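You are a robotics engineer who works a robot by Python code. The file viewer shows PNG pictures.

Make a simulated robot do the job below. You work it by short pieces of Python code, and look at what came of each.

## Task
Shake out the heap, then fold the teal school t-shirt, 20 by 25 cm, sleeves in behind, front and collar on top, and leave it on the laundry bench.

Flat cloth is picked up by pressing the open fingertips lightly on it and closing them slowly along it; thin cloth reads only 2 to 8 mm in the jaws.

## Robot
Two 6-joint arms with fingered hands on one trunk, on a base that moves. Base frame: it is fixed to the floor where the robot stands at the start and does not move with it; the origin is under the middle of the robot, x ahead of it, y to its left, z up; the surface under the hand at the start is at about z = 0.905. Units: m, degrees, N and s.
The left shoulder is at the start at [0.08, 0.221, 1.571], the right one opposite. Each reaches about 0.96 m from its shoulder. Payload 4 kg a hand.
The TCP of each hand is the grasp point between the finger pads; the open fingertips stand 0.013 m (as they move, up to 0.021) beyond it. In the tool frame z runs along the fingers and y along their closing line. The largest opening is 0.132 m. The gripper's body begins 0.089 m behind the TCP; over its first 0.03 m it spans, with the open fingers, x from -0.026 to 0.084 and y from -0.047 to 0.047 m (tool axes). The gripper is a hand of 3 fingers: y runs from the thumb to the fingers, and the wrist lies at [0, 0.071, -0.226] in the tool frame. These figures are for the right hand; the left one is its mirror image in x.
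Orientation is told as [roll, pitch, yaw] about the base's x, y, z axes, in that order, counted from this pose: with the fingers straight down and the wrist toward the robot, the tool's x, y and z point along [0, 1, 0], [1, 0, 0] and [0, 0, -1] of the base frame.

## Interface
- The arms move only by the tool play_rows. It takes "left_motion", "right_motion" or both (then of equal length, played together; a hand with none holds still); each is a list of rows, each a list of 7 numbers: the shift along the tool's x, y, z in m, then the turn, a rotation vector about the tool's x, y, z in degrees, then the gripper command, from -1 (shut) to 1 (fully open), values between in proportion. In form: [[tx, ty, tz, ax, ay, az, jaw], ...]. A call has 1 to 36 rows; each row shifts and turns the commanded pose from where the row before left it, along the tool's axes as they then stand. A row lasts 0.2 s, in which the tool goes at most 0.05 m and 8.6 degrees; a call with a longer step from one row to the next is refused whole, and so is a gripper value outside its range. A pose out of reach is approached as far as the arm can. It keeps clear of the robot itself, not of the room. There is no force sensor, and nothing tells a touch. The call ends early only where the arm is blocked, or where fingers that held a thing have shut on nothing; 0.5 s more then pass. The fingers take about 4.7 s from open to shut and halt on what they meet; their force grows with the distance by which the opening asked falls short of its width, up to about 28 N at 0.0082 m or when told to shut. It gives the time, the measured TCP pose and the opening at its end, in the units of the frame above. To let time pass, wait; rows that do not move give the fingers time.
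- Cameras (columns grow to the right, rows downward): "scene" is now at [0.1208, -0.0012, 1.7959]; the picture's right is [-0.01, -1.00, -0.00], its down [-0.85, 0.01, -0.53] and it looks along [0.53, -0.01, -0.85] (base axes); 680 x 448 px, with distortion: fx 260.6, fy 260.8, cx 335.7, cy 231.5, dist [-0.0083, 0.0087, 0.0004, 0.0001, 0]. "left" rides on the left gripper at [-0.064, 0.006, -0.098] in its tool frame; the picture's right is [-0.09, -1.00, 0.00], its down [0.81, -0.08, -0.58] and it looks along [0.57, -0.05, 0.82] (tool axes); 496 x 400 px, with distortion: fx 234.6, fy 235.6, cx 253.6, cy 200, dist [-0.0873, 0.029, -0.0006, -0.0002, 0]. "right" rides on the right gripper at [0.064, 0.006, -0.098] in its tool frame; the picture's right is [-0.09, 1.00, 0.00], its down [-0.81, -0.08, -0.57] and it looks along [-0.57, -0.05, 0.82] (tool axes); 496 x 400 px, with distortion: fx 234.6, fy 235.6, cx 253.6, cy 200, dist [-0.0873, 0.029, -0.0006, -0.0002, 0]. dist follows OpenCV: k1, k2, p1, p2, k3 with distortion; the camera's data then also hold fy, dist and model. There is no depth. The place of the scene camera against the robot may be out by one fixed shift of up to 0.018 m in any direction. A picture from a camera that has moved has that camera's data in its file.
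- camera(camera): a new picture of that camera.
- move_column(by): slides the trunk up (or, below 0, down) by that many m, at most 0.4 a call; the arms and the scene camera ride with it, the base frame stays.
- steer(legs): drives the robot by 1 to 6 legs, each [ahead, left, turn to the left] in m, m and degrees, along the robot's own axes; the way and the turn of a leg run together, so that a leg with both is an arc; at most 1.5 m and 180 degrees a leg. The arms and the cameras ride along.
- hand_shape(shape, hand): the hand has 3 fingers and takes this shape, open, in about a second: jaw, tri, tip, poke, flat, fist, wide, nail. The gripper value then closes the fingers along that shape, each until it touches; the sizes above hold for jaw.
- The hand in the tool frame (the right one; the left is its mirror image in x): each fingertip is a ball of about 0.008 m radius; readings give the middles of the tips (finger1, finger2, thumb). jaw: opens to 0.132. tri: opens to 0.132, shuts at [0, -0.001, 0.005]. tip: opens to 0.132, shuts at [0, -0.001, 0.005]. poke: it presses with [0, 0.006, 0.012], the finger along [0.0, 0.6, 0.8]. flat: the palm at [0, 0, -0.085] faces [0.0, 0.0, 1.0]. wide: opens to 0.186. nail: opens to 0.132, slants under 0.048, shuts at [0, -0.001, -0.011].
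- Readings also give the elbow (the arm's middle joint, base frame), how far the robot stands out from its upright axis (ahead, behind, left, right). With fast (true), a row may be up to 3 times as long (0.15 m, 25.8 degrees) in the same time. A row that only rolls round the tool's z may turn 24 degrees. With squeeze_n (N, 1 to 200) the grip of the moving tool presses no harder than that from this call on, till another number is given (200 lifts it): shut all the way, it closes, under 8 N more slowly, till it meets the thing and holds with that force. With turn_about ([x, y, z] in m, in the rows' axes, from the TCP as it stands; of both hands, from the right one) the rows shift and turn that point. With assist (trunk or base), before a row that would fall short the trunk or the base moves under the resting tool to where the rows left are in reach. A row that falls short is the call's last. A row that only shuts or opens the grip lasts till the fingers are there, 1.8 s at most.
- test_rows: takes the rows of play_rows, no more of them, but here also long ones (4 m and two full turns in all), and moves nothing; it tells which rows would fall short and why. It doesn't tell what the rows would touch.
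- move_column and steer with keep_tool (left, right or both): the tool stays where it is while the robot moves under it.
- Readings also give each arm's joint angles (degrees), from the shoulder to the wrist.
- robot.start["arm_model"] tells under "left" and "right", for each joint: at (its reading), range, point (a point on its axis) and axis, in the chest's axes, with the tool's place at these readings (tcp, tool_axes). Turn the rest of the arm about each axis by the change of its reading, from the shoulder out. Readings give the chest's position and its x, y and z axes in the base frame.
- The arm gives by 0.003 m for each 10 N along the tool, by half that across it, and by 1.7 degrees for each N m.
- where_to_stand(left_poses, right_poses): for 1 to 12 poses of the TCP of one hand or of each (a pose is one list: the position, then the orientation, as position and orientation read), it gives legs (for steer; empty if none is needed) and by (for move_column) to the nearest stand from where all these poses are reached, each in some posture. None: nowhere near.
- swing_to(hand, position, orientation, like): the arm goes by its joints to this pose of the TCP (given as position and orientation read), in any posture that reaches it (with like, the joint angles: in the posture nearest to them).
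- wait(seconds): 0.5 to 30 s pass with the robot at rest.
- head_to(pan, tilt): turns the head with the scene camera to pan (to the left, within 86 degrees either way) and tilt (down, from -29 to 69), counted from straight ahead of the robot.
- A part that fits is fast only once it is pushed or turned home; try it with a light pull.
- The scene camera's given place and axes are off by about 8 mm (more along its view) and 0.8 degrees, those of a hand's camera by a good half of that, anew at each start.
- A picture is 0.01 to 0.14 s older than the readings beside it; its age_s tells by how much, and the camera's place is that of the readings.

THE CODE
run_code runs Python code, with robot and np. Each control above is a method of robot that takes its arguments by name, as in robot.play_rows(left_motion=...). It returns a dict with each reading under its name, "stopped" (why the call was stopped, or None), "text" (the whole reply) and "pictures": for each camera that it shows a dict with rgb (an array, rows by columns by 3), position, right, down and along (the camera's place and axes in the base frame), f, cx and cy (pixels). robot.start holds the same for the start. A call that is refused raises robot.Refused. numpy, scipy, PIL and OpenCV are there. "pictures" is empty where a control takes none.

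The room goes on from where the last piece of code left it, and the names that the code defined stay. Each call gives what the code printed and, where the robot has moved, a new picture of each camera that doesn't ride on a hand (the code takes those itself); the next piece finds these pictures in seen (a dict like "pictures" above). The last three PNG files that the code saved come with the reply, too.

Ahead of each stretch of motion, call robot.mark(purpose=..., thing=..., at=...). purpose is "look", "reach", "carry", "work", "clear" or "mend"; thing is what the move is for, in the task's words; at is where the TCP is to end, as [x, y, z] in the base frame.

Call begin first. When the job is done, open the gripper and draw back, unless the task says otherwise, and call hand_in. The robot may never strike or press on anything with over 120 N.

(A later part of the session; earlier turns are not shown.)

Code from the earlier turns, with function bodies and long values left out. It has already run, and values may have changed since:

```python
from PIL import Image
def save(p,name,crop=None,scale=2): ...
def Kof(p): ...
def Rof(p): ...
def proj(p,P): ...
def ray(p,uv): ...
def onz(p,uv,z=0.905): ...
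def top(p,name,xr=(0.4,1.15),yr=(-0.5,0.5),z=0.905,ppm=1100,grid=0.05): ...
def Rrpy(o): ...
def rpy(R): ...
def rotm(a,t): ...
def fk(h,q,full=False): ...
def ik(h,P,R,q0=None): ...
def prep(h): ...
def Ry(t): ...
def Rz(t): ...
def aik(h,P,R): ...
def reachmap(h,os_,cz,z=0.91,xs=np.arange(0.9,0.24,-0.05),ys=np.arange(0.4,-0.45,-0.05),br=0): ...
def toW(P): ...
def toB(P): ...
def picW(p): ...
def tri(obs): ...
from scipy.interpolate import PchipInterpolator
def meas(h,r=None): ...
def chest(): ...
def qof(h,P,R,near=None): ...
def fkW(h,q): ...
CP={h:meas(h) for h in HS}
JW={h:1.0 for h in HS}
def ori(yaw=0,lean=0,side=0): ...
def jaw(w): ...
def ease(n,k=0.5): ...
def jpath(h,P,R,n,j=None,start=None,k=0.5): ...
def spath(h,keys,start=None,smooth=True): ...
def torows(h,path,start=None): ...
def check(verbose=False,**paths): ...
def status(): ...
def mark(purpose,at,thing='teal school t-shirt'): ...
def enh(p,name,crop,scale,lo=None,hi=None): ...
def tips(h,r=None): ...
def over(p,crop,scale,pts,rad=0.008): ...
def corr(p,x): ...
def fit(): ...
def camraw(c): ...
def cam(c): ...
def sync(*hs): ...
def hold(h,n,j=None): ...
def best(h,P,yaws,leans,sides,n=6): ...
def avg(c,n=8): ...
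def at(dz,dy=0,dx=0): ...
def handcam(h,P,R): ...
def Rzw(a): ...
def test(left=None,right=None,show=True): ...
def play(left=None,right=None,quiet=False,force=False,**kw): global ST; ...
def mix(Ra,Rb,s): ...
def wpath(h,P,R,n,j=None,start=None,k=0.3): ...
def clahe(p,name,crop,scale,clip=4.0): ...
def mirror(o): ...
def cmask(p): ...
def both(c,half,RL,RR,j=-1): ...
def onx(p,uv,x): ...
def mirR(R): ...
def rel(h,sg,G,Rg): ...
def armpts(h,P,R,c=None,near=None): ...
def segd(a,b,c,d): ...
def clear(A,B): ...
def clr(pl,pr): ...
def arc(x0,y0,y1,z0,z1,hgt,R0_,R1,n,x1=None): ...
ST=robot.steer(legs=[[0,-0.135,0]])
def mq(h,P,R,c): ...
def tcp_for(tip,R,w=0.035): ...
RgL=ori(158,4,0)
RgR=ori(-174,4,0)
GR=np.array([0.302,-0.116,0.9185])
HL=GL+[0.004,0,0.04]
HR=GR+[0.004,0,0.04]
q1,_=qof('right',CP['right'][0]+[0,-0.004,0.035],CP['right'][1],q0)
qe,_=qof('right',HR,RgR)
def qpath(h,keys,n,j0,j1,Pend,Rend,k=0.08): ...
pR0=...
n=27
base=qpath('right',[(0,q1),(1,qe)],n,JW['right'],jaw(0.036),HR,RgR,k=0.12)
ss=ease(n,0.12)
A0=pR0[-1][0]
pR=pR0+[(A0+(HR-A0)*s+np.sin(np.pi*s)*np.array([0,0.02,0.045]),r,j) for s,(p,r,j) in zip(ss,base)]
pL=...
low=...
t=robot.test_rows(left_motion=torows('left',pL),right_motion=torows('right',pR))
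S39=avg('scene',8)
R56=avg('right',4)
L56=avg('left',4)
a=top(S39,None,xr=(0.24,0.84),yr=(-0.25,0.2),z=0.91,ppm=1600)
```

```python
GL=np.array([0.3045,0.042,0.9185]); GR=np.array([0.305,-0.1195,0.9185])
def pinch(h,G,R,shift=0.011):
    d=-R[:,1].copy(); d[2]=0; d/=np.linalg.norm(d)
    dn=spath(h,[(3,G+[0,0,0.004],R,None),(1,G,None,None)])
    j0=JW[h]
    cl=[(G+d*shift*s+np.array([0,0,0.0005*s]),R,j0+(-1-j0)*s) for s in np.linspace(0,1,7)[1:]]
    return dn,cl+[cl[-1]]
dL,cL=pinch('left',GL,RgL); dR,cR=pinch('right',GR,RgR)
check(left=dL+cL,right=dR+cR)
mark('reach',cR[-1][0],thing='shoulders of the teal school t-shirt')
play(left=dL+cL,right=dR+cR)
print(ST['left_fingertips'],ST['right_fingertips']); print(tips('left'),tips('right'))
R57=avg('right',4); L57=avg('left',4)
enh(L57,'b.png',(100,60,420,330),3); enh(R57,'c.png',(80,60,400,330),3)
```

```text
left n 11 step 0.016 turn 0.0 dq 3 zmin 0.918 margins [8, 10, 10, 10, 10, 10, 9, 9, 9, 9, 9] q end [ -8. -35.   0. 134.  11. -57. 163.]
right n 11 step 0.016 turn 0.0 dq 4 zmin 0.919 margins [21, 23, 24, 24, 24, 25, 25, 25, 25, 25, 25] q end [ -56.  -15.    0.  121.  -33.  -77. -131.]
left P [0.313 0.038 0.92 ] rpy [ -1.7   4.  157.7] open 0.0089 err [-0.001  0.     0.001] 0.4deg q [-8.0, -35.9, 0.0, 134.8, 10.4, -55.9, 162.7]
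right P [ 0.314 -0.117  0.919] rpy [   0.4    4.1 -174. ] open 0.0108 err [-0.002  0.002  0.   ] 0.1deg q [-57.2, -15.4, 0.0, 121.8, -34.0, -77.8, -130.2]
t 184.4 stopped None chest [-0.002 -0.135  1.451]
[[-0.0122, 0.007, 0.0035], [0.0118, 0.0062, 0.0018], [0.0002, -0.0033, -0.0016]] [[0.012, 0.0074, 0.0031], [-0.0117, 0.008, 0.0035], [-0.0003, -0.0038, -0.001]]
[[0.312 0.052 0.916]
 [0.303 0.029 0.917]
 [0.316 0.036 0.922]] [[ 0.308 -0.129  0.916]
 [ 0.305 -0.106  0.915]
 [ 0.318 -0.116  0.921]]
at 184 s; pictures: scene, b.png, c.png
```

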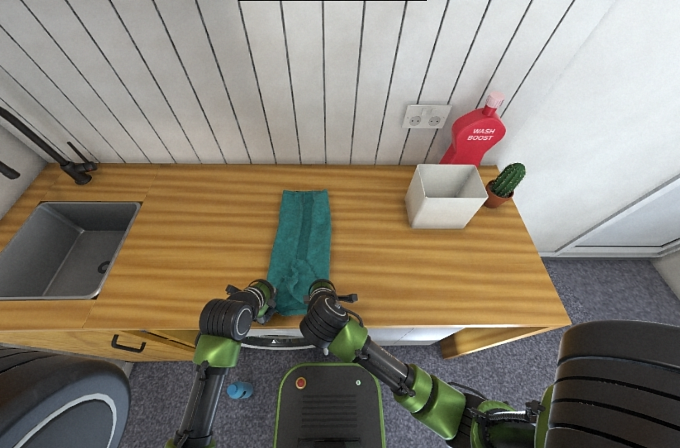

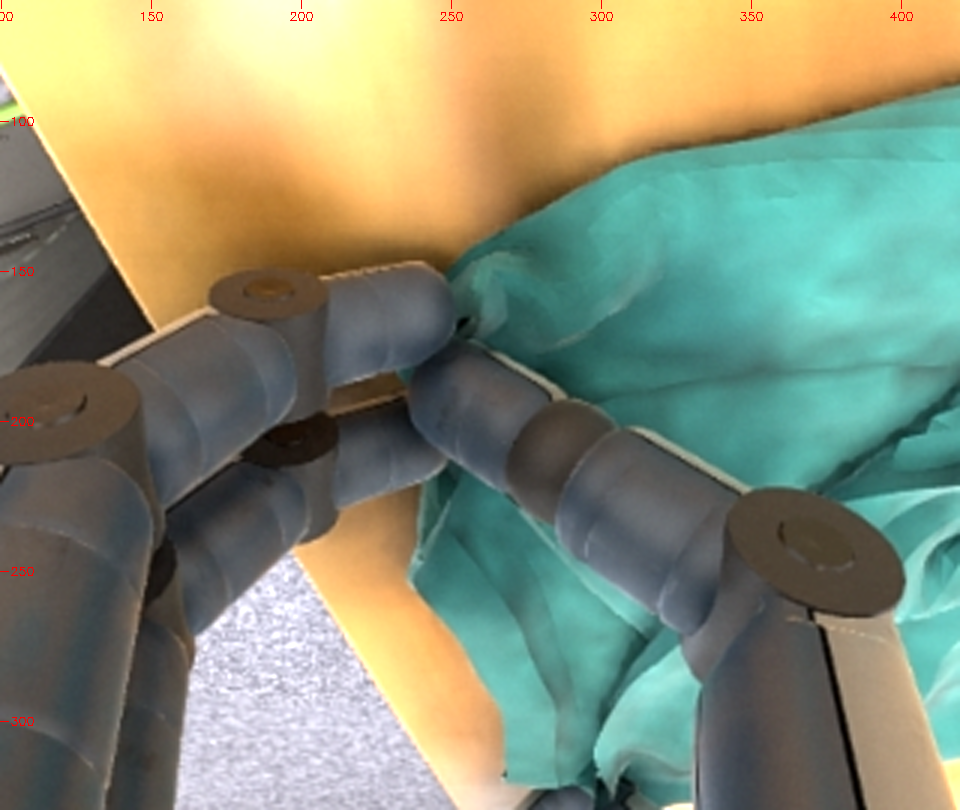

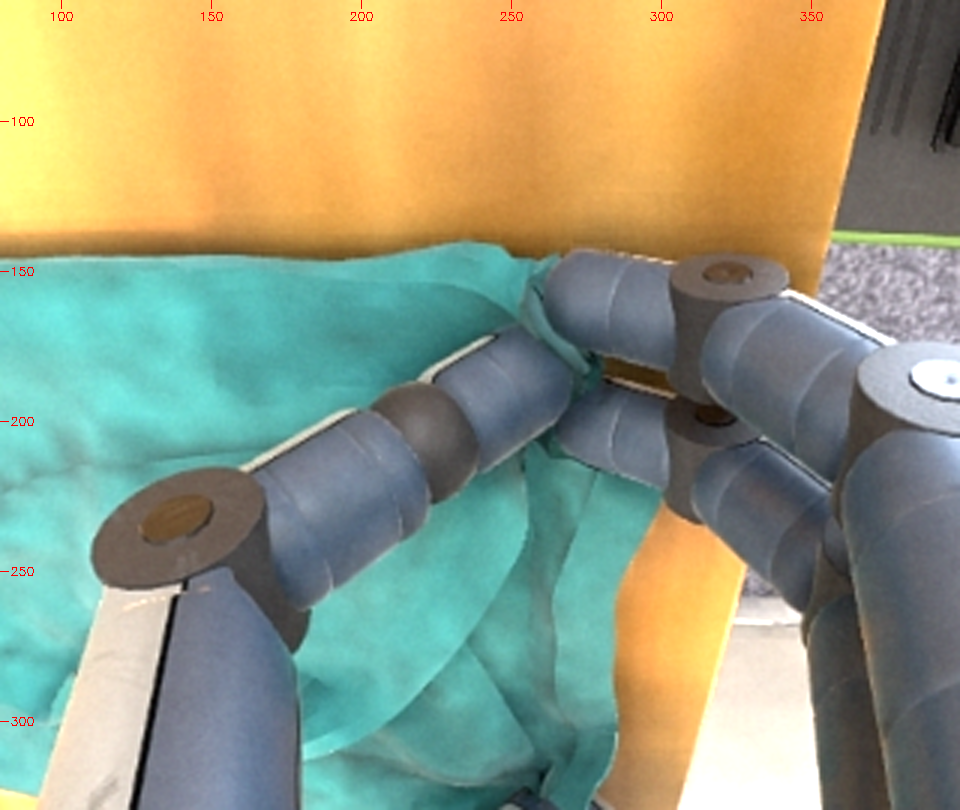

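```python
P0L=CP['left'][0].copy(); P0R=CP['right'][0].copy()
offs=[(0.000,0.004),(0.001,0.012),(0.004,0.024),(0.009,0.036),(0.014,0.044)]
pL=[(P0L+[dx,0,dz],RgL,-1) for dx,dz in offs]; pR=[(P0R+[dx,0,dz],RgR,-1) for dx,dz in offs]
mark('work',pR[-1][0],thing='half fold of the teal school t-shirt')
play(left=pL,right=pR)
print(ST['left_fingertips'],ST['right_fingertips']); print(tips('left'),tips('right'))
R58=avg('right',4); L58=avg('left',4); S40=avg('scene',6)
enh(S40,'a.png',(230,170,400,350),5)
enh(L58,'b.png',(130,80,450,400),3); enh(R58,'c.png',(60,80,380,400),3)
```

```text
left P [0.327 0.038 0.964] rpy [ -1.6   4.  157.8] open 0.0048 err [-0.002 -0.     0.001] 0.3deg q [-7.5, -32.4, 0.0, 140.5, 9.9, -65.1, 164.0]
right P [ 0.329 -0.117  0.963] rpy [   0.4    4.1 -174. ] open 0.0096 err [-0.001  0.002 -0.001] 0.1deg q [-54.6, -12.4, 0.0, 126.7, -32.0, -83.2, -136.6]
t 186.9 stopped None chest [-0.001 -0.135  1.451]
[[-0.0122, 0.0067, 0.004], [0.0123, 0.0025, 0.0025], [-0.0004, -0.0023, -0.0009]] [[0.012, 0.0074, 0.0031], [-0.0117, 0.008, 0.0035], [-0.0003, -0.0038, -0.001]]
[[0.326 0.052 0.959]
 [0.32  0.027 0.96 ]
 [0.329 0.037 0.965]] [[ 0.323 -0.129  0.959]
 [ 0.32  -0.106  0.958]
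 [ 0.333 -0.116  0.964]]
at 187 s; pictures: scene, a.png, b.png, c.png
```

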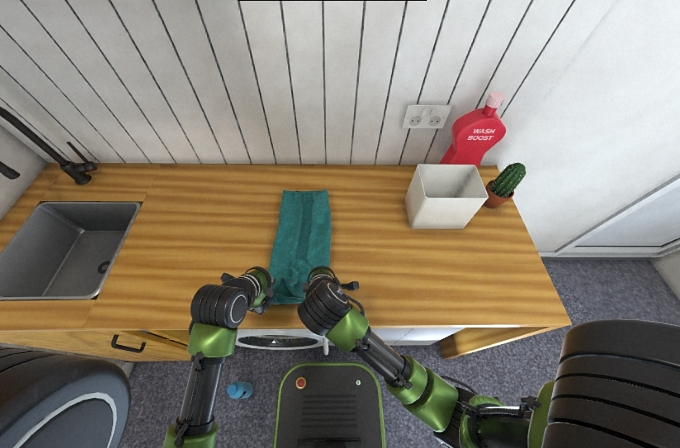

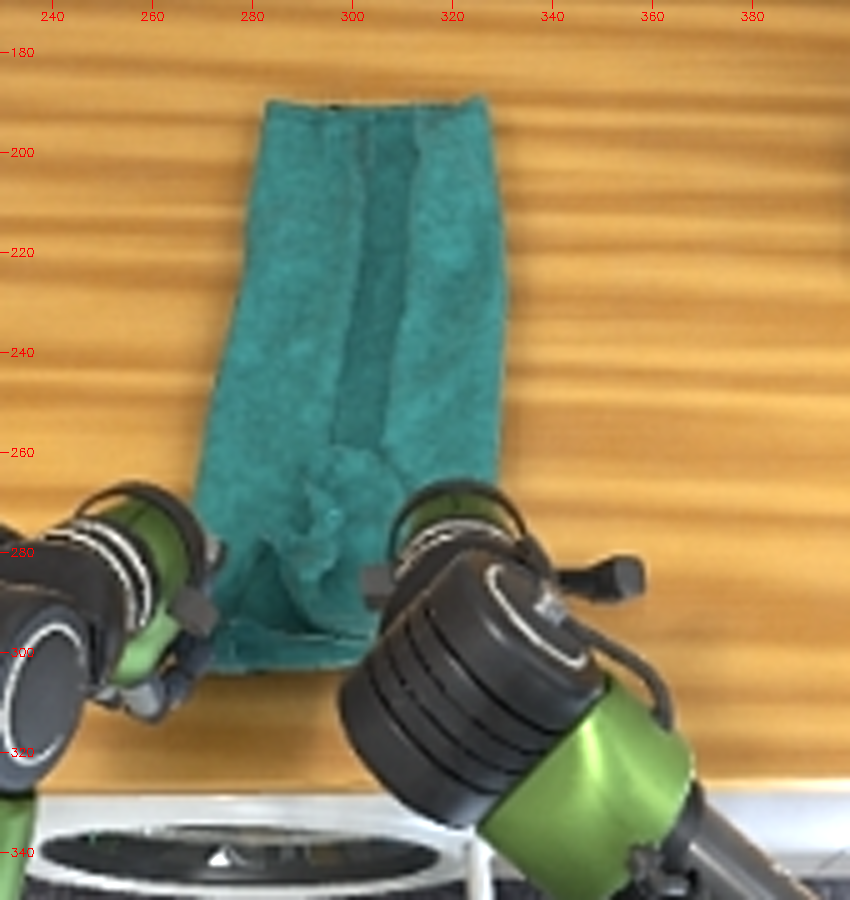

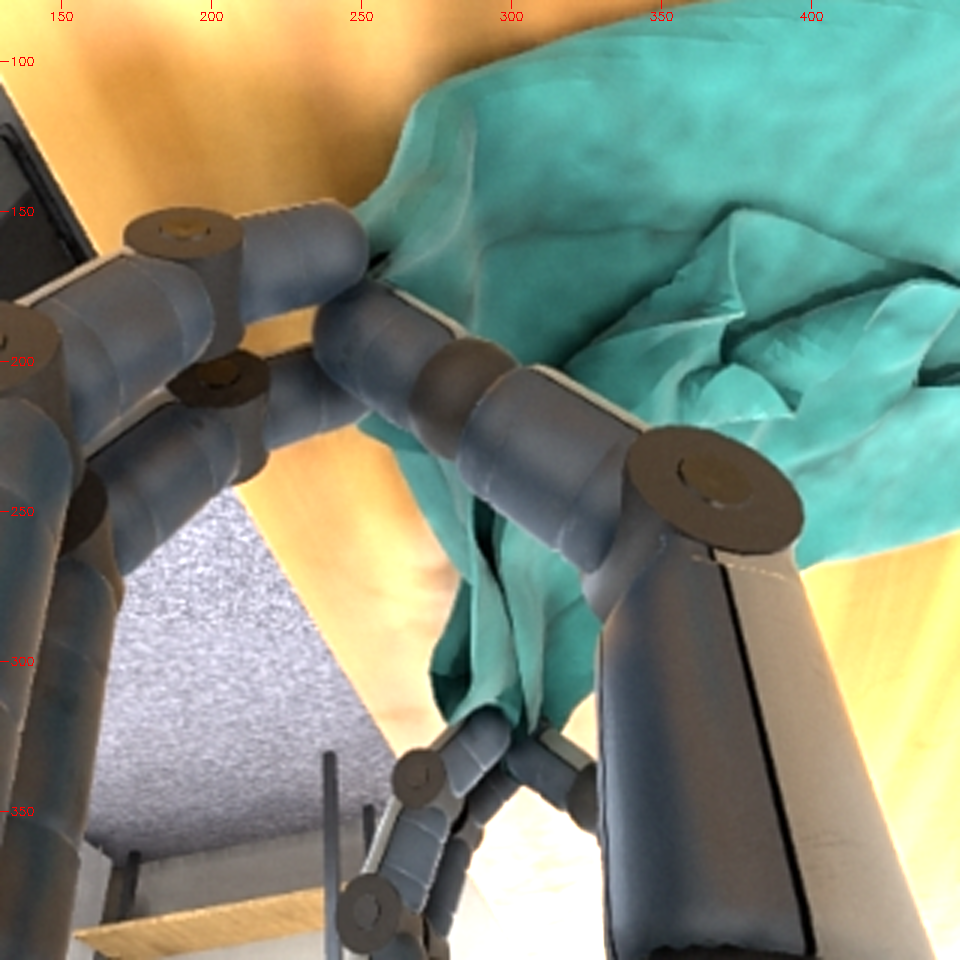

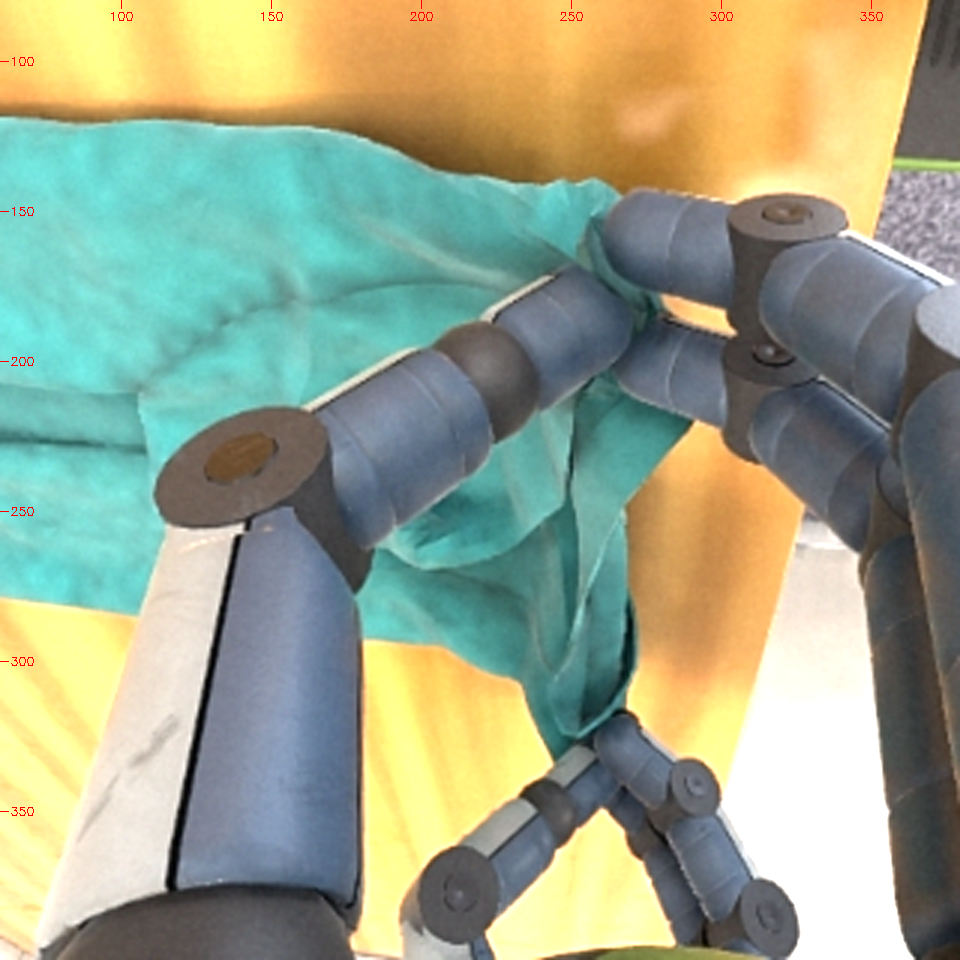

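```python
R58=avg('right',10); L58=avg('left',10)
enh(R58,'a.png',(205,240,305,370),8); enh(L58,'b.png',(215,110,325,240),8); enh(L58,'c.png',(235,220,345,360),7)
print(proj(R58,tips('left')),proj(L58,tips('left')),proj(L58,tips('right')))
```

```text
[[260.103 335.59 ]
 [267.016 324.748]
 [256.338 333.887]] [[236.668 161.25 ]
 [241.904 205.398]
 [253.203 189.413]] [[298.289 333.42 ]
 [290.164 321.721]
 [307.484 329.797]]
at 187 s; pictures: a.png, b.png, c.png
```

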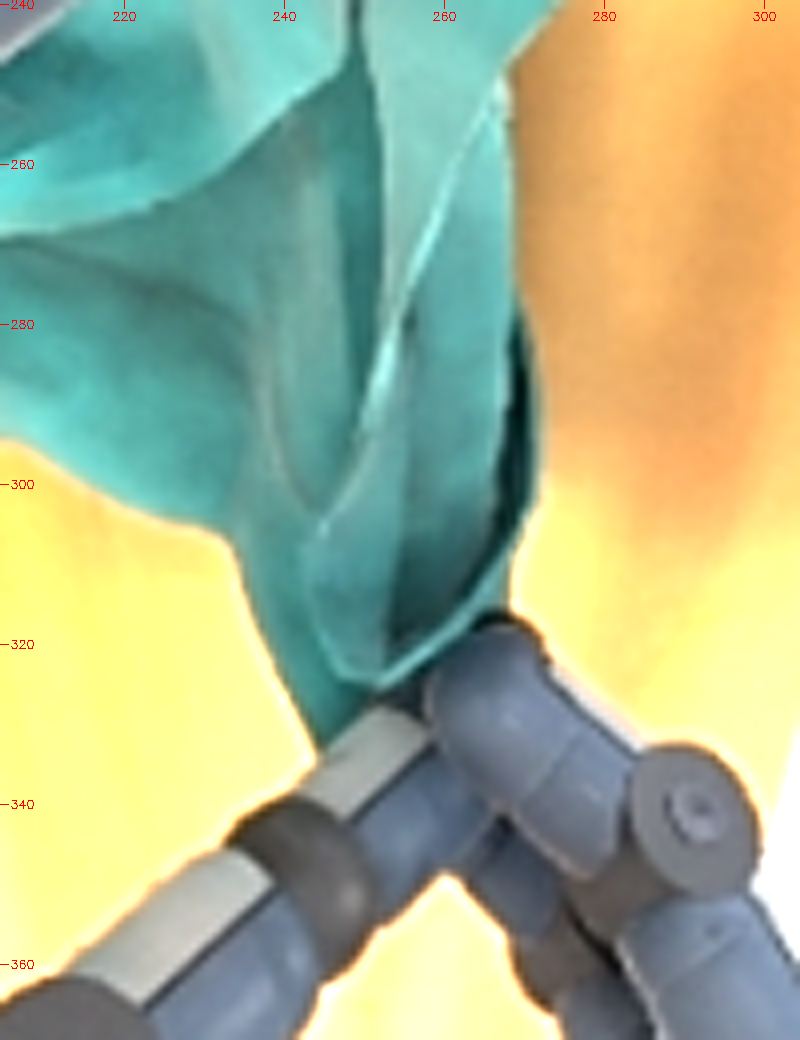

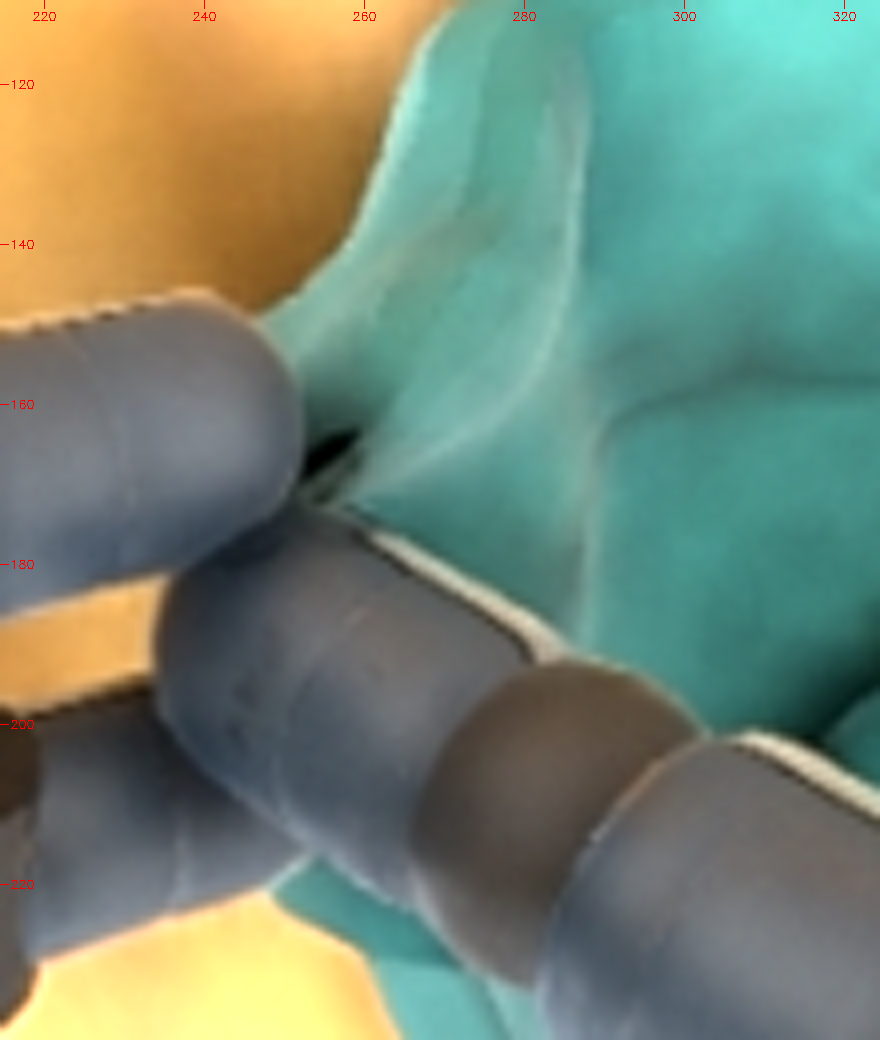

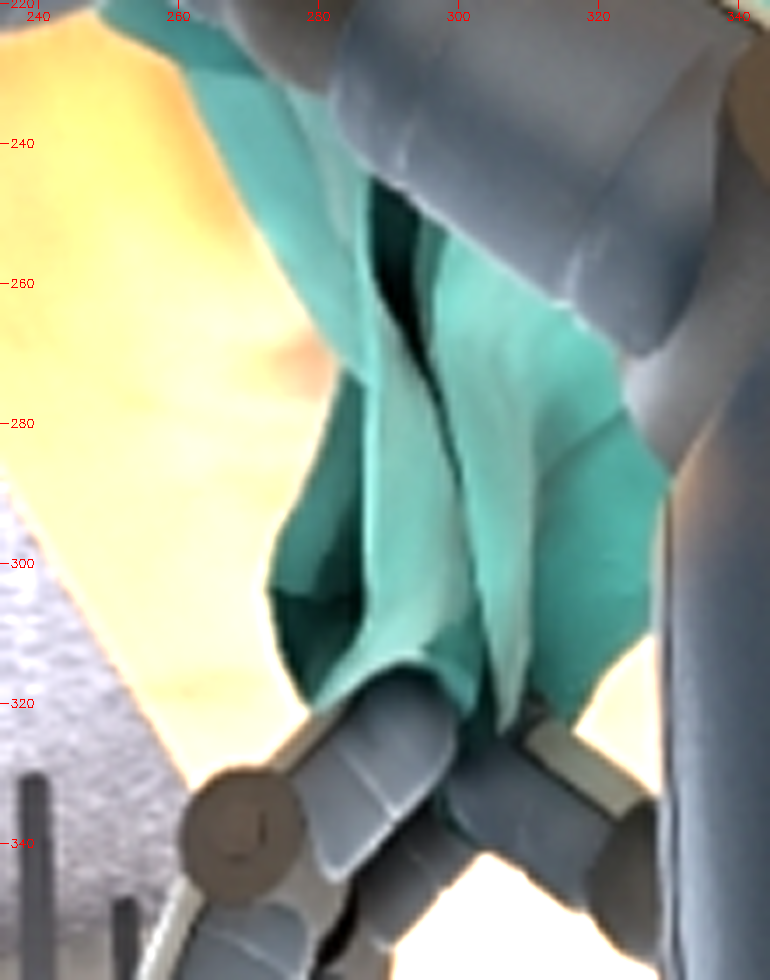

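```python
yL=P0L[1]-0.001; yR=P0R[1]
pL=spath('left',[(4,(0.362,yL,0.982),ori(158,2,0),-1),(4,(0.44,yL,0.992),ori(158,0,0),-1),(5,(0.55,yL,0.988),ori(159,-3,0),-1),(2,(0.575,yL,0.986),ori(159,-4,0),-1)])
pR=spath('right',[(4,(0.364,yR,0.982),ori(-175,2,0),-1),(4,(0.442,yR,0.992),ori(-177,0,0),-1),(5,(0.552,yR,0.988),ori(-180,-3,0),-1),(2,(0.577,yR,0.986),ori(-181,-4,0),-1)])
check(left=pL,right=pR); clr(pL,pR)
mark('work',pR[-1][0],thing='half fold of the teal school t-shirt')
play(left=pL,right=pR)
print(ST['left_fingertips'],ST['right_fingertips'])
R59=avg('right',6); L59=avg('left',6); S41=avg('scene',8)
enh(S41,'a.png',(230,160,400,320),5)
enh(L59,'b.png',(0,0,496,400),2); enh(R59,'c.png',(0,0,496,400),2)
```

```text
left n 15 step 0.024 turn 0.6 dq 4 zmin 0.969 margins [7, 7, 7, 7, 7, 7, 7, 7, 7, 7, 7, 7, 7, 7, 7] q end [ -3.  14.   0. 102.  12. -82. 164.]
right n 15 step 0.024 turn 0.8 dq 4 zmin 0.969 margins [20, 20, 21, 21, 23, 24, 23, 21, 20, 20, 19, 19, 18, 18, 18] q end [ -28.   22.    0.   90.  -17.  -80. -153.]
clear [0.056, 0.056, 0.055, 0.055, 0.055, 0.055, 0.055, 0.055, 0.055, 0.055, 0.055, 0.055, 0.055, 0.055, 0.055]
left P [0.574 0.037 0.987] rpy [  1.2  -3.7 158.9] open 0.0047 err [-0.001 -0.     0.001] 0.2deg q [-3.3, 13.1, 0.0, 104.3, 11.4, -82.7, 164.6]
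right P [ 0.576 -0.117  0.985] rpy [  0.3  -3.7 179.1] open 0.0095 err [-0.001  0.001 -0.001] 0.4deg q [-28.7, 21.3, 0.0, 92.2, -17.5, -81.2, -152.8]
t 190.5 stopped None chest [ 0.002 -0.135  1.451]
[[-0.0122, 0.0067, 0.004], [0.0123, 0.0025, 0.0025], [-0.0004, -0.0023, -0.0009]] [[0.012, 0.0074, 0.0031], [-0.0117, 0.008, 0.0035], [-0.0003, -0.0038, -0.001]]
at 191 s; pictures: scene, a.png, b.png, c.png
```

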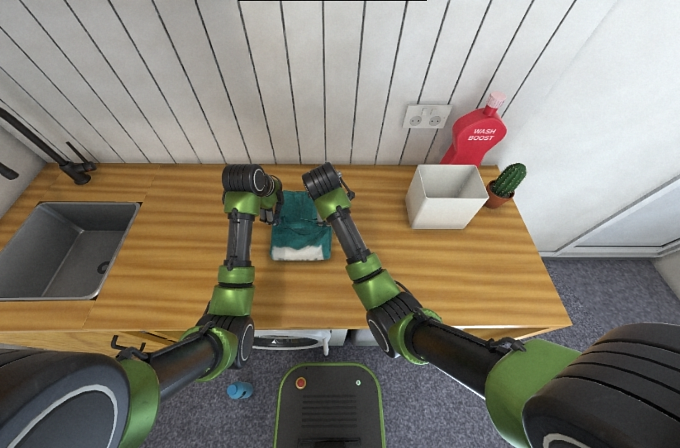

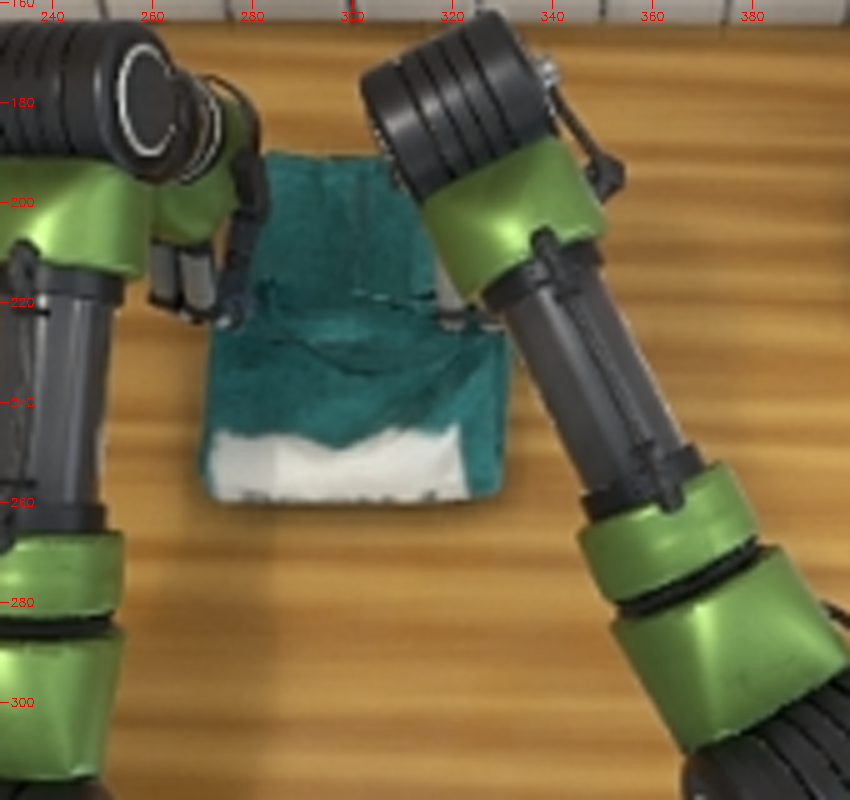

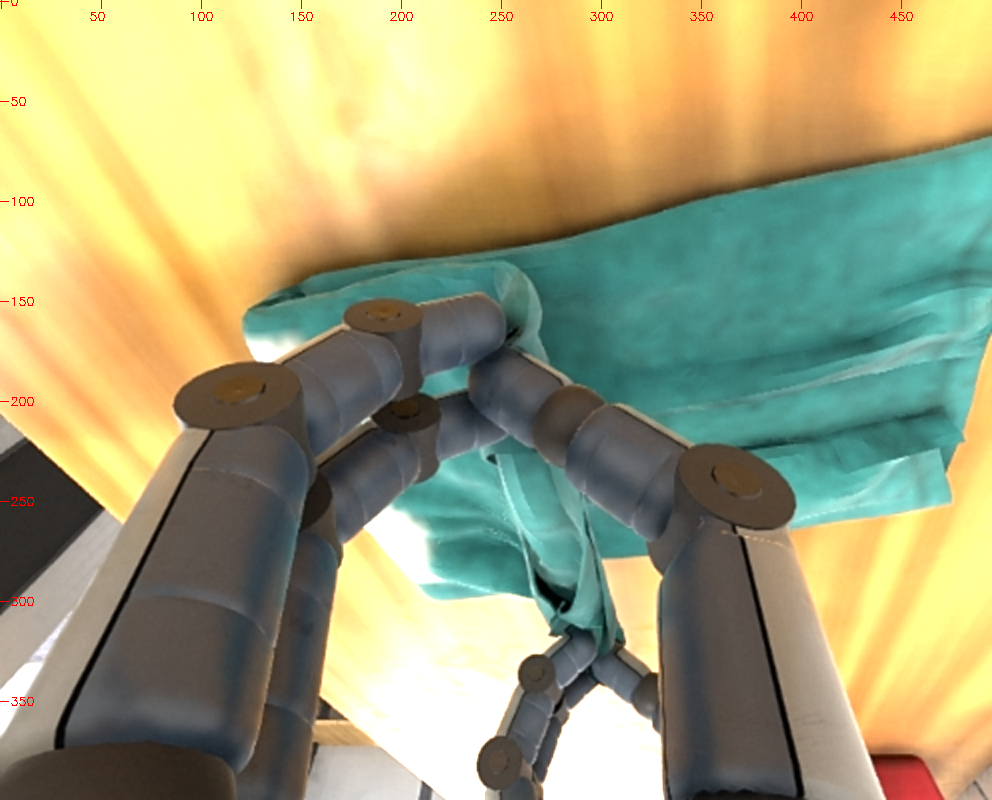

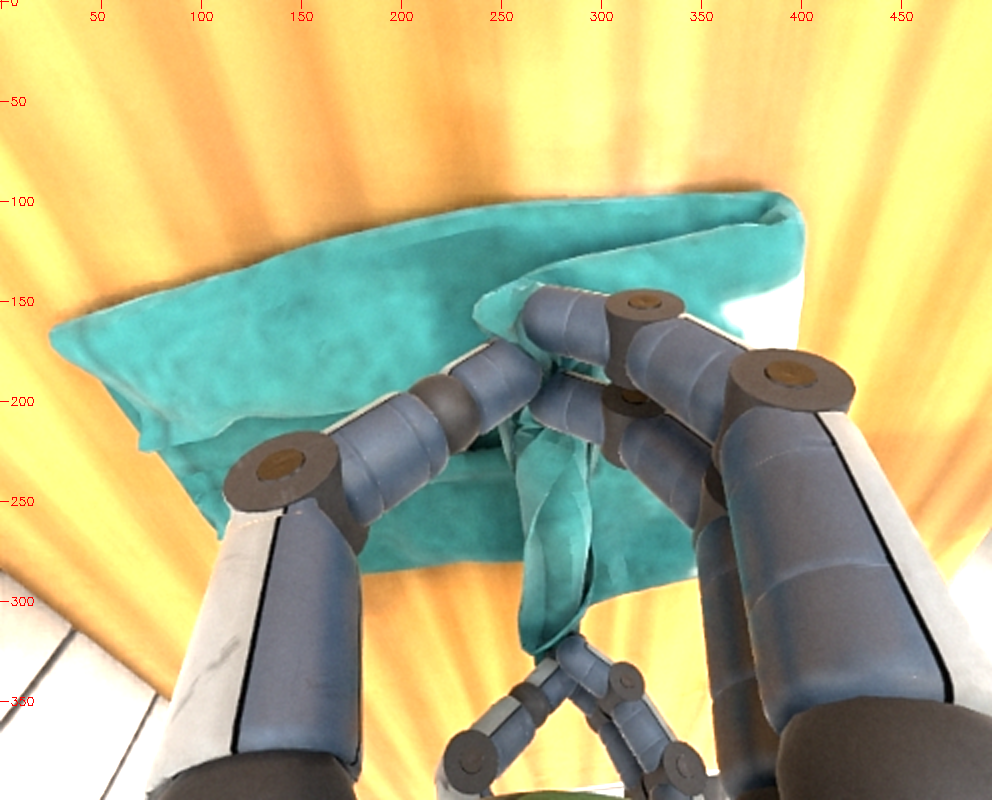

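```python
a=top(S41,None,xr=(0.40,0.84),yr=(-0.25,0.2),z=0.915,ppm=2000,grid=0.02)
Image.fromarray(np.clip(a.astype(float)*1.3,0,255).astype(np.uint8)).save('a.png')
Image.fromarray(np.hstack([top(p,None,xr=(0.40,0.82),yr=(-0.18,0.10),z=0.915,ppm=2200,grid=0.02) for p in (L59,R59)])).save('b.png')
for cz in (1.45,1.40,1.36):
  for yaw,ln in ((-186,5),(-186,0),(-186,-8),(-182,-8),(-186,-15)):
    print(cz,yaw,ln,[ (x,int(mq('right',(x,-0.118,0.94),ori(yaw,ln),(0.004,-0.135,cz))[0]),int(mq('left',(x,0.038,0.94),ori(162,ln),(0.004,-0.135,cz))[0])) for x in (0.74,0.76,0.78,0.80)], 'now',int(mq('right',CP['right'][0],CP['right'][1],(0.002,-0.135,cz))[0]),int(mq('left',CP['left'][0],CP['left'][1],(0.002,-0.135,cz))[0]))
```

```text
1.45 -186 5 [(0.74, 30, 11), (0.76, 23, 12), (0.78, -99, 13), (0.8, -99, 14)] now 19 7
1.45 -186 0 [(0.74, 26, 10), (0.76, 9, 11), (0.78, -99, 12), (0.8, -99, 14)] now 19 7
1.45 -186 -8 [(0.74, -99, 9), (0.76, -99, 11), (0.78, -99, -99), (0.8, -99, -99)] now 19 7
1.45 -182 -8 [(0.74, -99, 9), (0.76, -99, 11), (0.78, -99, -99), (0.8, -99, -99)] now 19 7
1.45 -186 -15 [(0.74, -99, 10), (0.76, -99, -99), (0.78, -99, -99), (0.8, -99, -99)] now 19 7
1.4 -186 5 [(0.74, 26, 9), (0.76, 27, 10), (0.78, 25, 10), (0.8, 5, 11)] now 16 5
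1.4 -186 0 [(0.74, 24, 8), (0.76, 26, 9), (0.78, 11, 10), (0.8, -99, 11)] now 16 5
1.4 -186 -8 [(0.74, 21, 7), (0.76, -99, 8), (0.78, -99, 10), (0.8, -99, -99)] now 16 5
1.4 -182 -8 [(0.74, 18, 7), (0.76, -99, 8), (0.78, -99, 10), (0.8, -99, -99)] now 16 5
1.4 -186 -15 [(0.74, -99, 7), (0.76, -99, 9), (0.78, -99, -99), (0.8, -99, -99)] now 16 5
1.36 -186 5 [(0.74, 23, 8), (0.76, 24, 8), (0.78, 25, 9), (0.8, 21, 10)] now 15 4
1.36 -186 0 [(0.74, 22, 7), (0.76, 23, 8), (0.78, 23, 8), (0.8, -99, 9)] now 15 4
1.36 -186 -8 [(0.74, 21, 6), (0.76, 15, 7), (0.78, -99, 8), (0.8, -99, 10)] now 15 4
1.36 -182 -8 [(0.74, 16, 6), (0.76, 17, 7), (0.78, -99, 8), (0.8, -99, 10)] now 15 4
1.36 -186 -15 [(0.74, 1, 6), (0.76, -99, 7), (0.78, -99, 5), (0.8, -99, -99)] now 15 4
at 191 s; pictures: a.png, b.png
```

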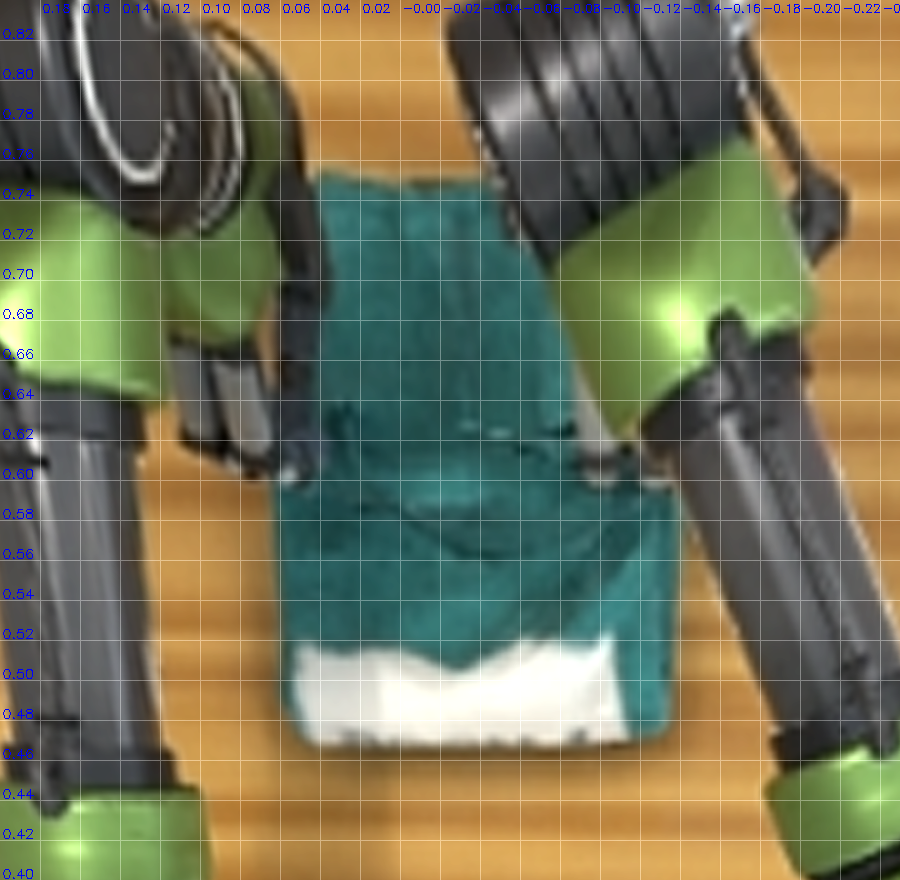

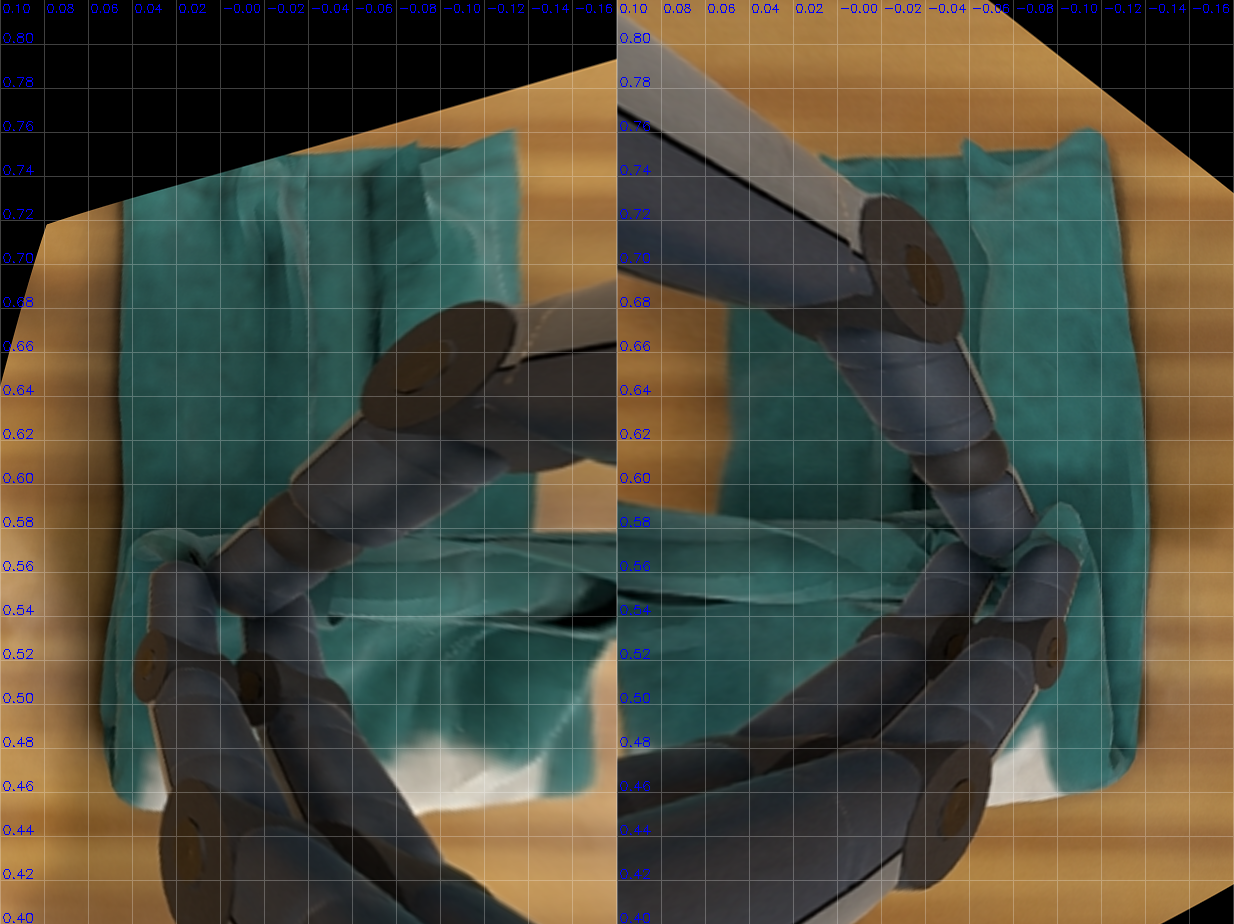

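```python
mark('work',(0.757,yR,0.94),thing='half fold of the teal school t-shirt')
cpl,cpr=CP['left'],CP['right']
ST=robot.move_column(by=-0.09,keep_tool='both'); status(); 
print(ST['stopped'],ST['left_fingertips'],ST['right_fingertips'])
sync(); print(CP['left'][0]-cpl[0],CP['right'][0]-cpr[0],JW)
JW['left']=JW['right']=-1
pL=spath('left',[(3,(0.625,yL,0.982),ori(159,-3,0),-1),(4,(0.705,yL,0.966),ori(161,-1,0),-1),(3,(0.745,yL,0.948),ori(163,0,0),-1),(2,(0.755,yL,0.941),ori(164,0,0),-1)])
pR=spath('right',[(3,(0.627,yR,0.982),ori(-182,-3,0),-1),(4,(0.707,yR,0.966),ori(-185,-1,0),-1),(3,(0.747,yR,0.948),ori(-187,1,0),-1),(2,(0.757,yR,0.941),ori(-188,1,0),-1)])
check(left=pL,right=pR); clr(pL,pR)
play(left=pL,right=pR)
print(ST['left_fingertips'],ST['right_fingertips'])
R60=avg('right',6); L60=avg('left',6); S42=avg('scene',8)
a=top(S42,None,xr=(0.46,0.86),yr=(-0.22,0.16),z=0.92,ppm=2200,grid=0.02)
Image.fromarray(np.clip(a.astype(float)*1.3,0,255).astype(np.uint8)).save('a.png')
Image.fromarray(np.hstack([top(p,None,xr=(0.50,0.84),yr=(-0.17,0.09),z=0.92,ppm=2400,grid=0.02) for p in (L60,R60)])).save('b.png')
Image.fromarray(np.hstack([enh(p,None,(0,0,496,400),1.5) for p in (L60,R60)])).save('c.png')
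```

```text
left P [0.575 0.037 0.987] rpy [  1.1  -3.6 158.9] open 0.0047 err [-0.001  0.001  0.001] 0.4deg q [-3.2, 19.4, 0.0, 111.8, 11.4, -96.0, 167.3]
right P [ 0.576 -0.117  0.986] rpy [  0.3  -4.2 179.2] open 0.0095 err [-0.001  0.002 -0.001] 0.4deg q [-28.6, 26.9, 0.0, 99.3, -17.1, -93.8, -156.7]
t 192.3 stopped None chest [ 0.002 -0.134  1.363]
None [[-0.0122, 0.0067, 0.004], [0.0123, 0.0025, 0.0025], [-0.0004, -0.0023, -0.0009]] [[0.012, 0.0074, 0.0031], [-0.0117, 0.008, 0.0035], [-0.0003, -0.0038, -0.001]]
[-0.001  0.001  0.001] [-0.001  0.002 -0.   ] {'left': -1.0, 'right': -1.0}
left n 12 step 0.022 turn 0.7 dq 5 zmin 0.941 margins [5, 5, 6, 6, 6, 6, 6, 6, 6, 6, 6, 5] q end [ -3.  41.   0.  66.   9. -67. 166.]
right n 12 step 0.022 turn 0.9 dq 6 zmin 0.941 margins [15, 15, 15, 16, 17, 18, 19, 20, 22, 23, 24, 25] q end [ -22.   50.    0.   49.  -22.  -63. -146.]
clear [0.054, 0.055, 0.055, 0.055, 0.055, 0.055, 0.055, 0.055, 0.055, 0.055, 0.055, 0.055]
left P [0.754 0.036 0.94 ] rpy [  0.3   0.2 164. ] open 0.0047 err [-0.001 -0.001 -0.002] 0.4deg q [-2.8, 39.5, 0.0, 68.5, 9.4, -68.6, 166.5]
right P [ 0.757 -0.119  0.942] rpy [ -0.2   1.3 171.8] open 0.0095 err [-0.    -0.001  0.001] 0.4deg q [-22.2, 48.1, 0.0, 52.7, -21.5, -65.0, -146.5]
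t 195.8 stopped None chest [ 0.003 -0.134  1.364]
[[-0.0122, 0.0067, 0.004], [0.0123, 0.0025, 0.0025], [-0.0001, -0.0009, -0.0005]] [[0.012, 0.0074, 0.0031], [-0.0117, 0.008, 0.0035], [-0.0003, -0.0038, -0.001]]
at 196 s; pictures: scene, a.png, b.png, c.png
```

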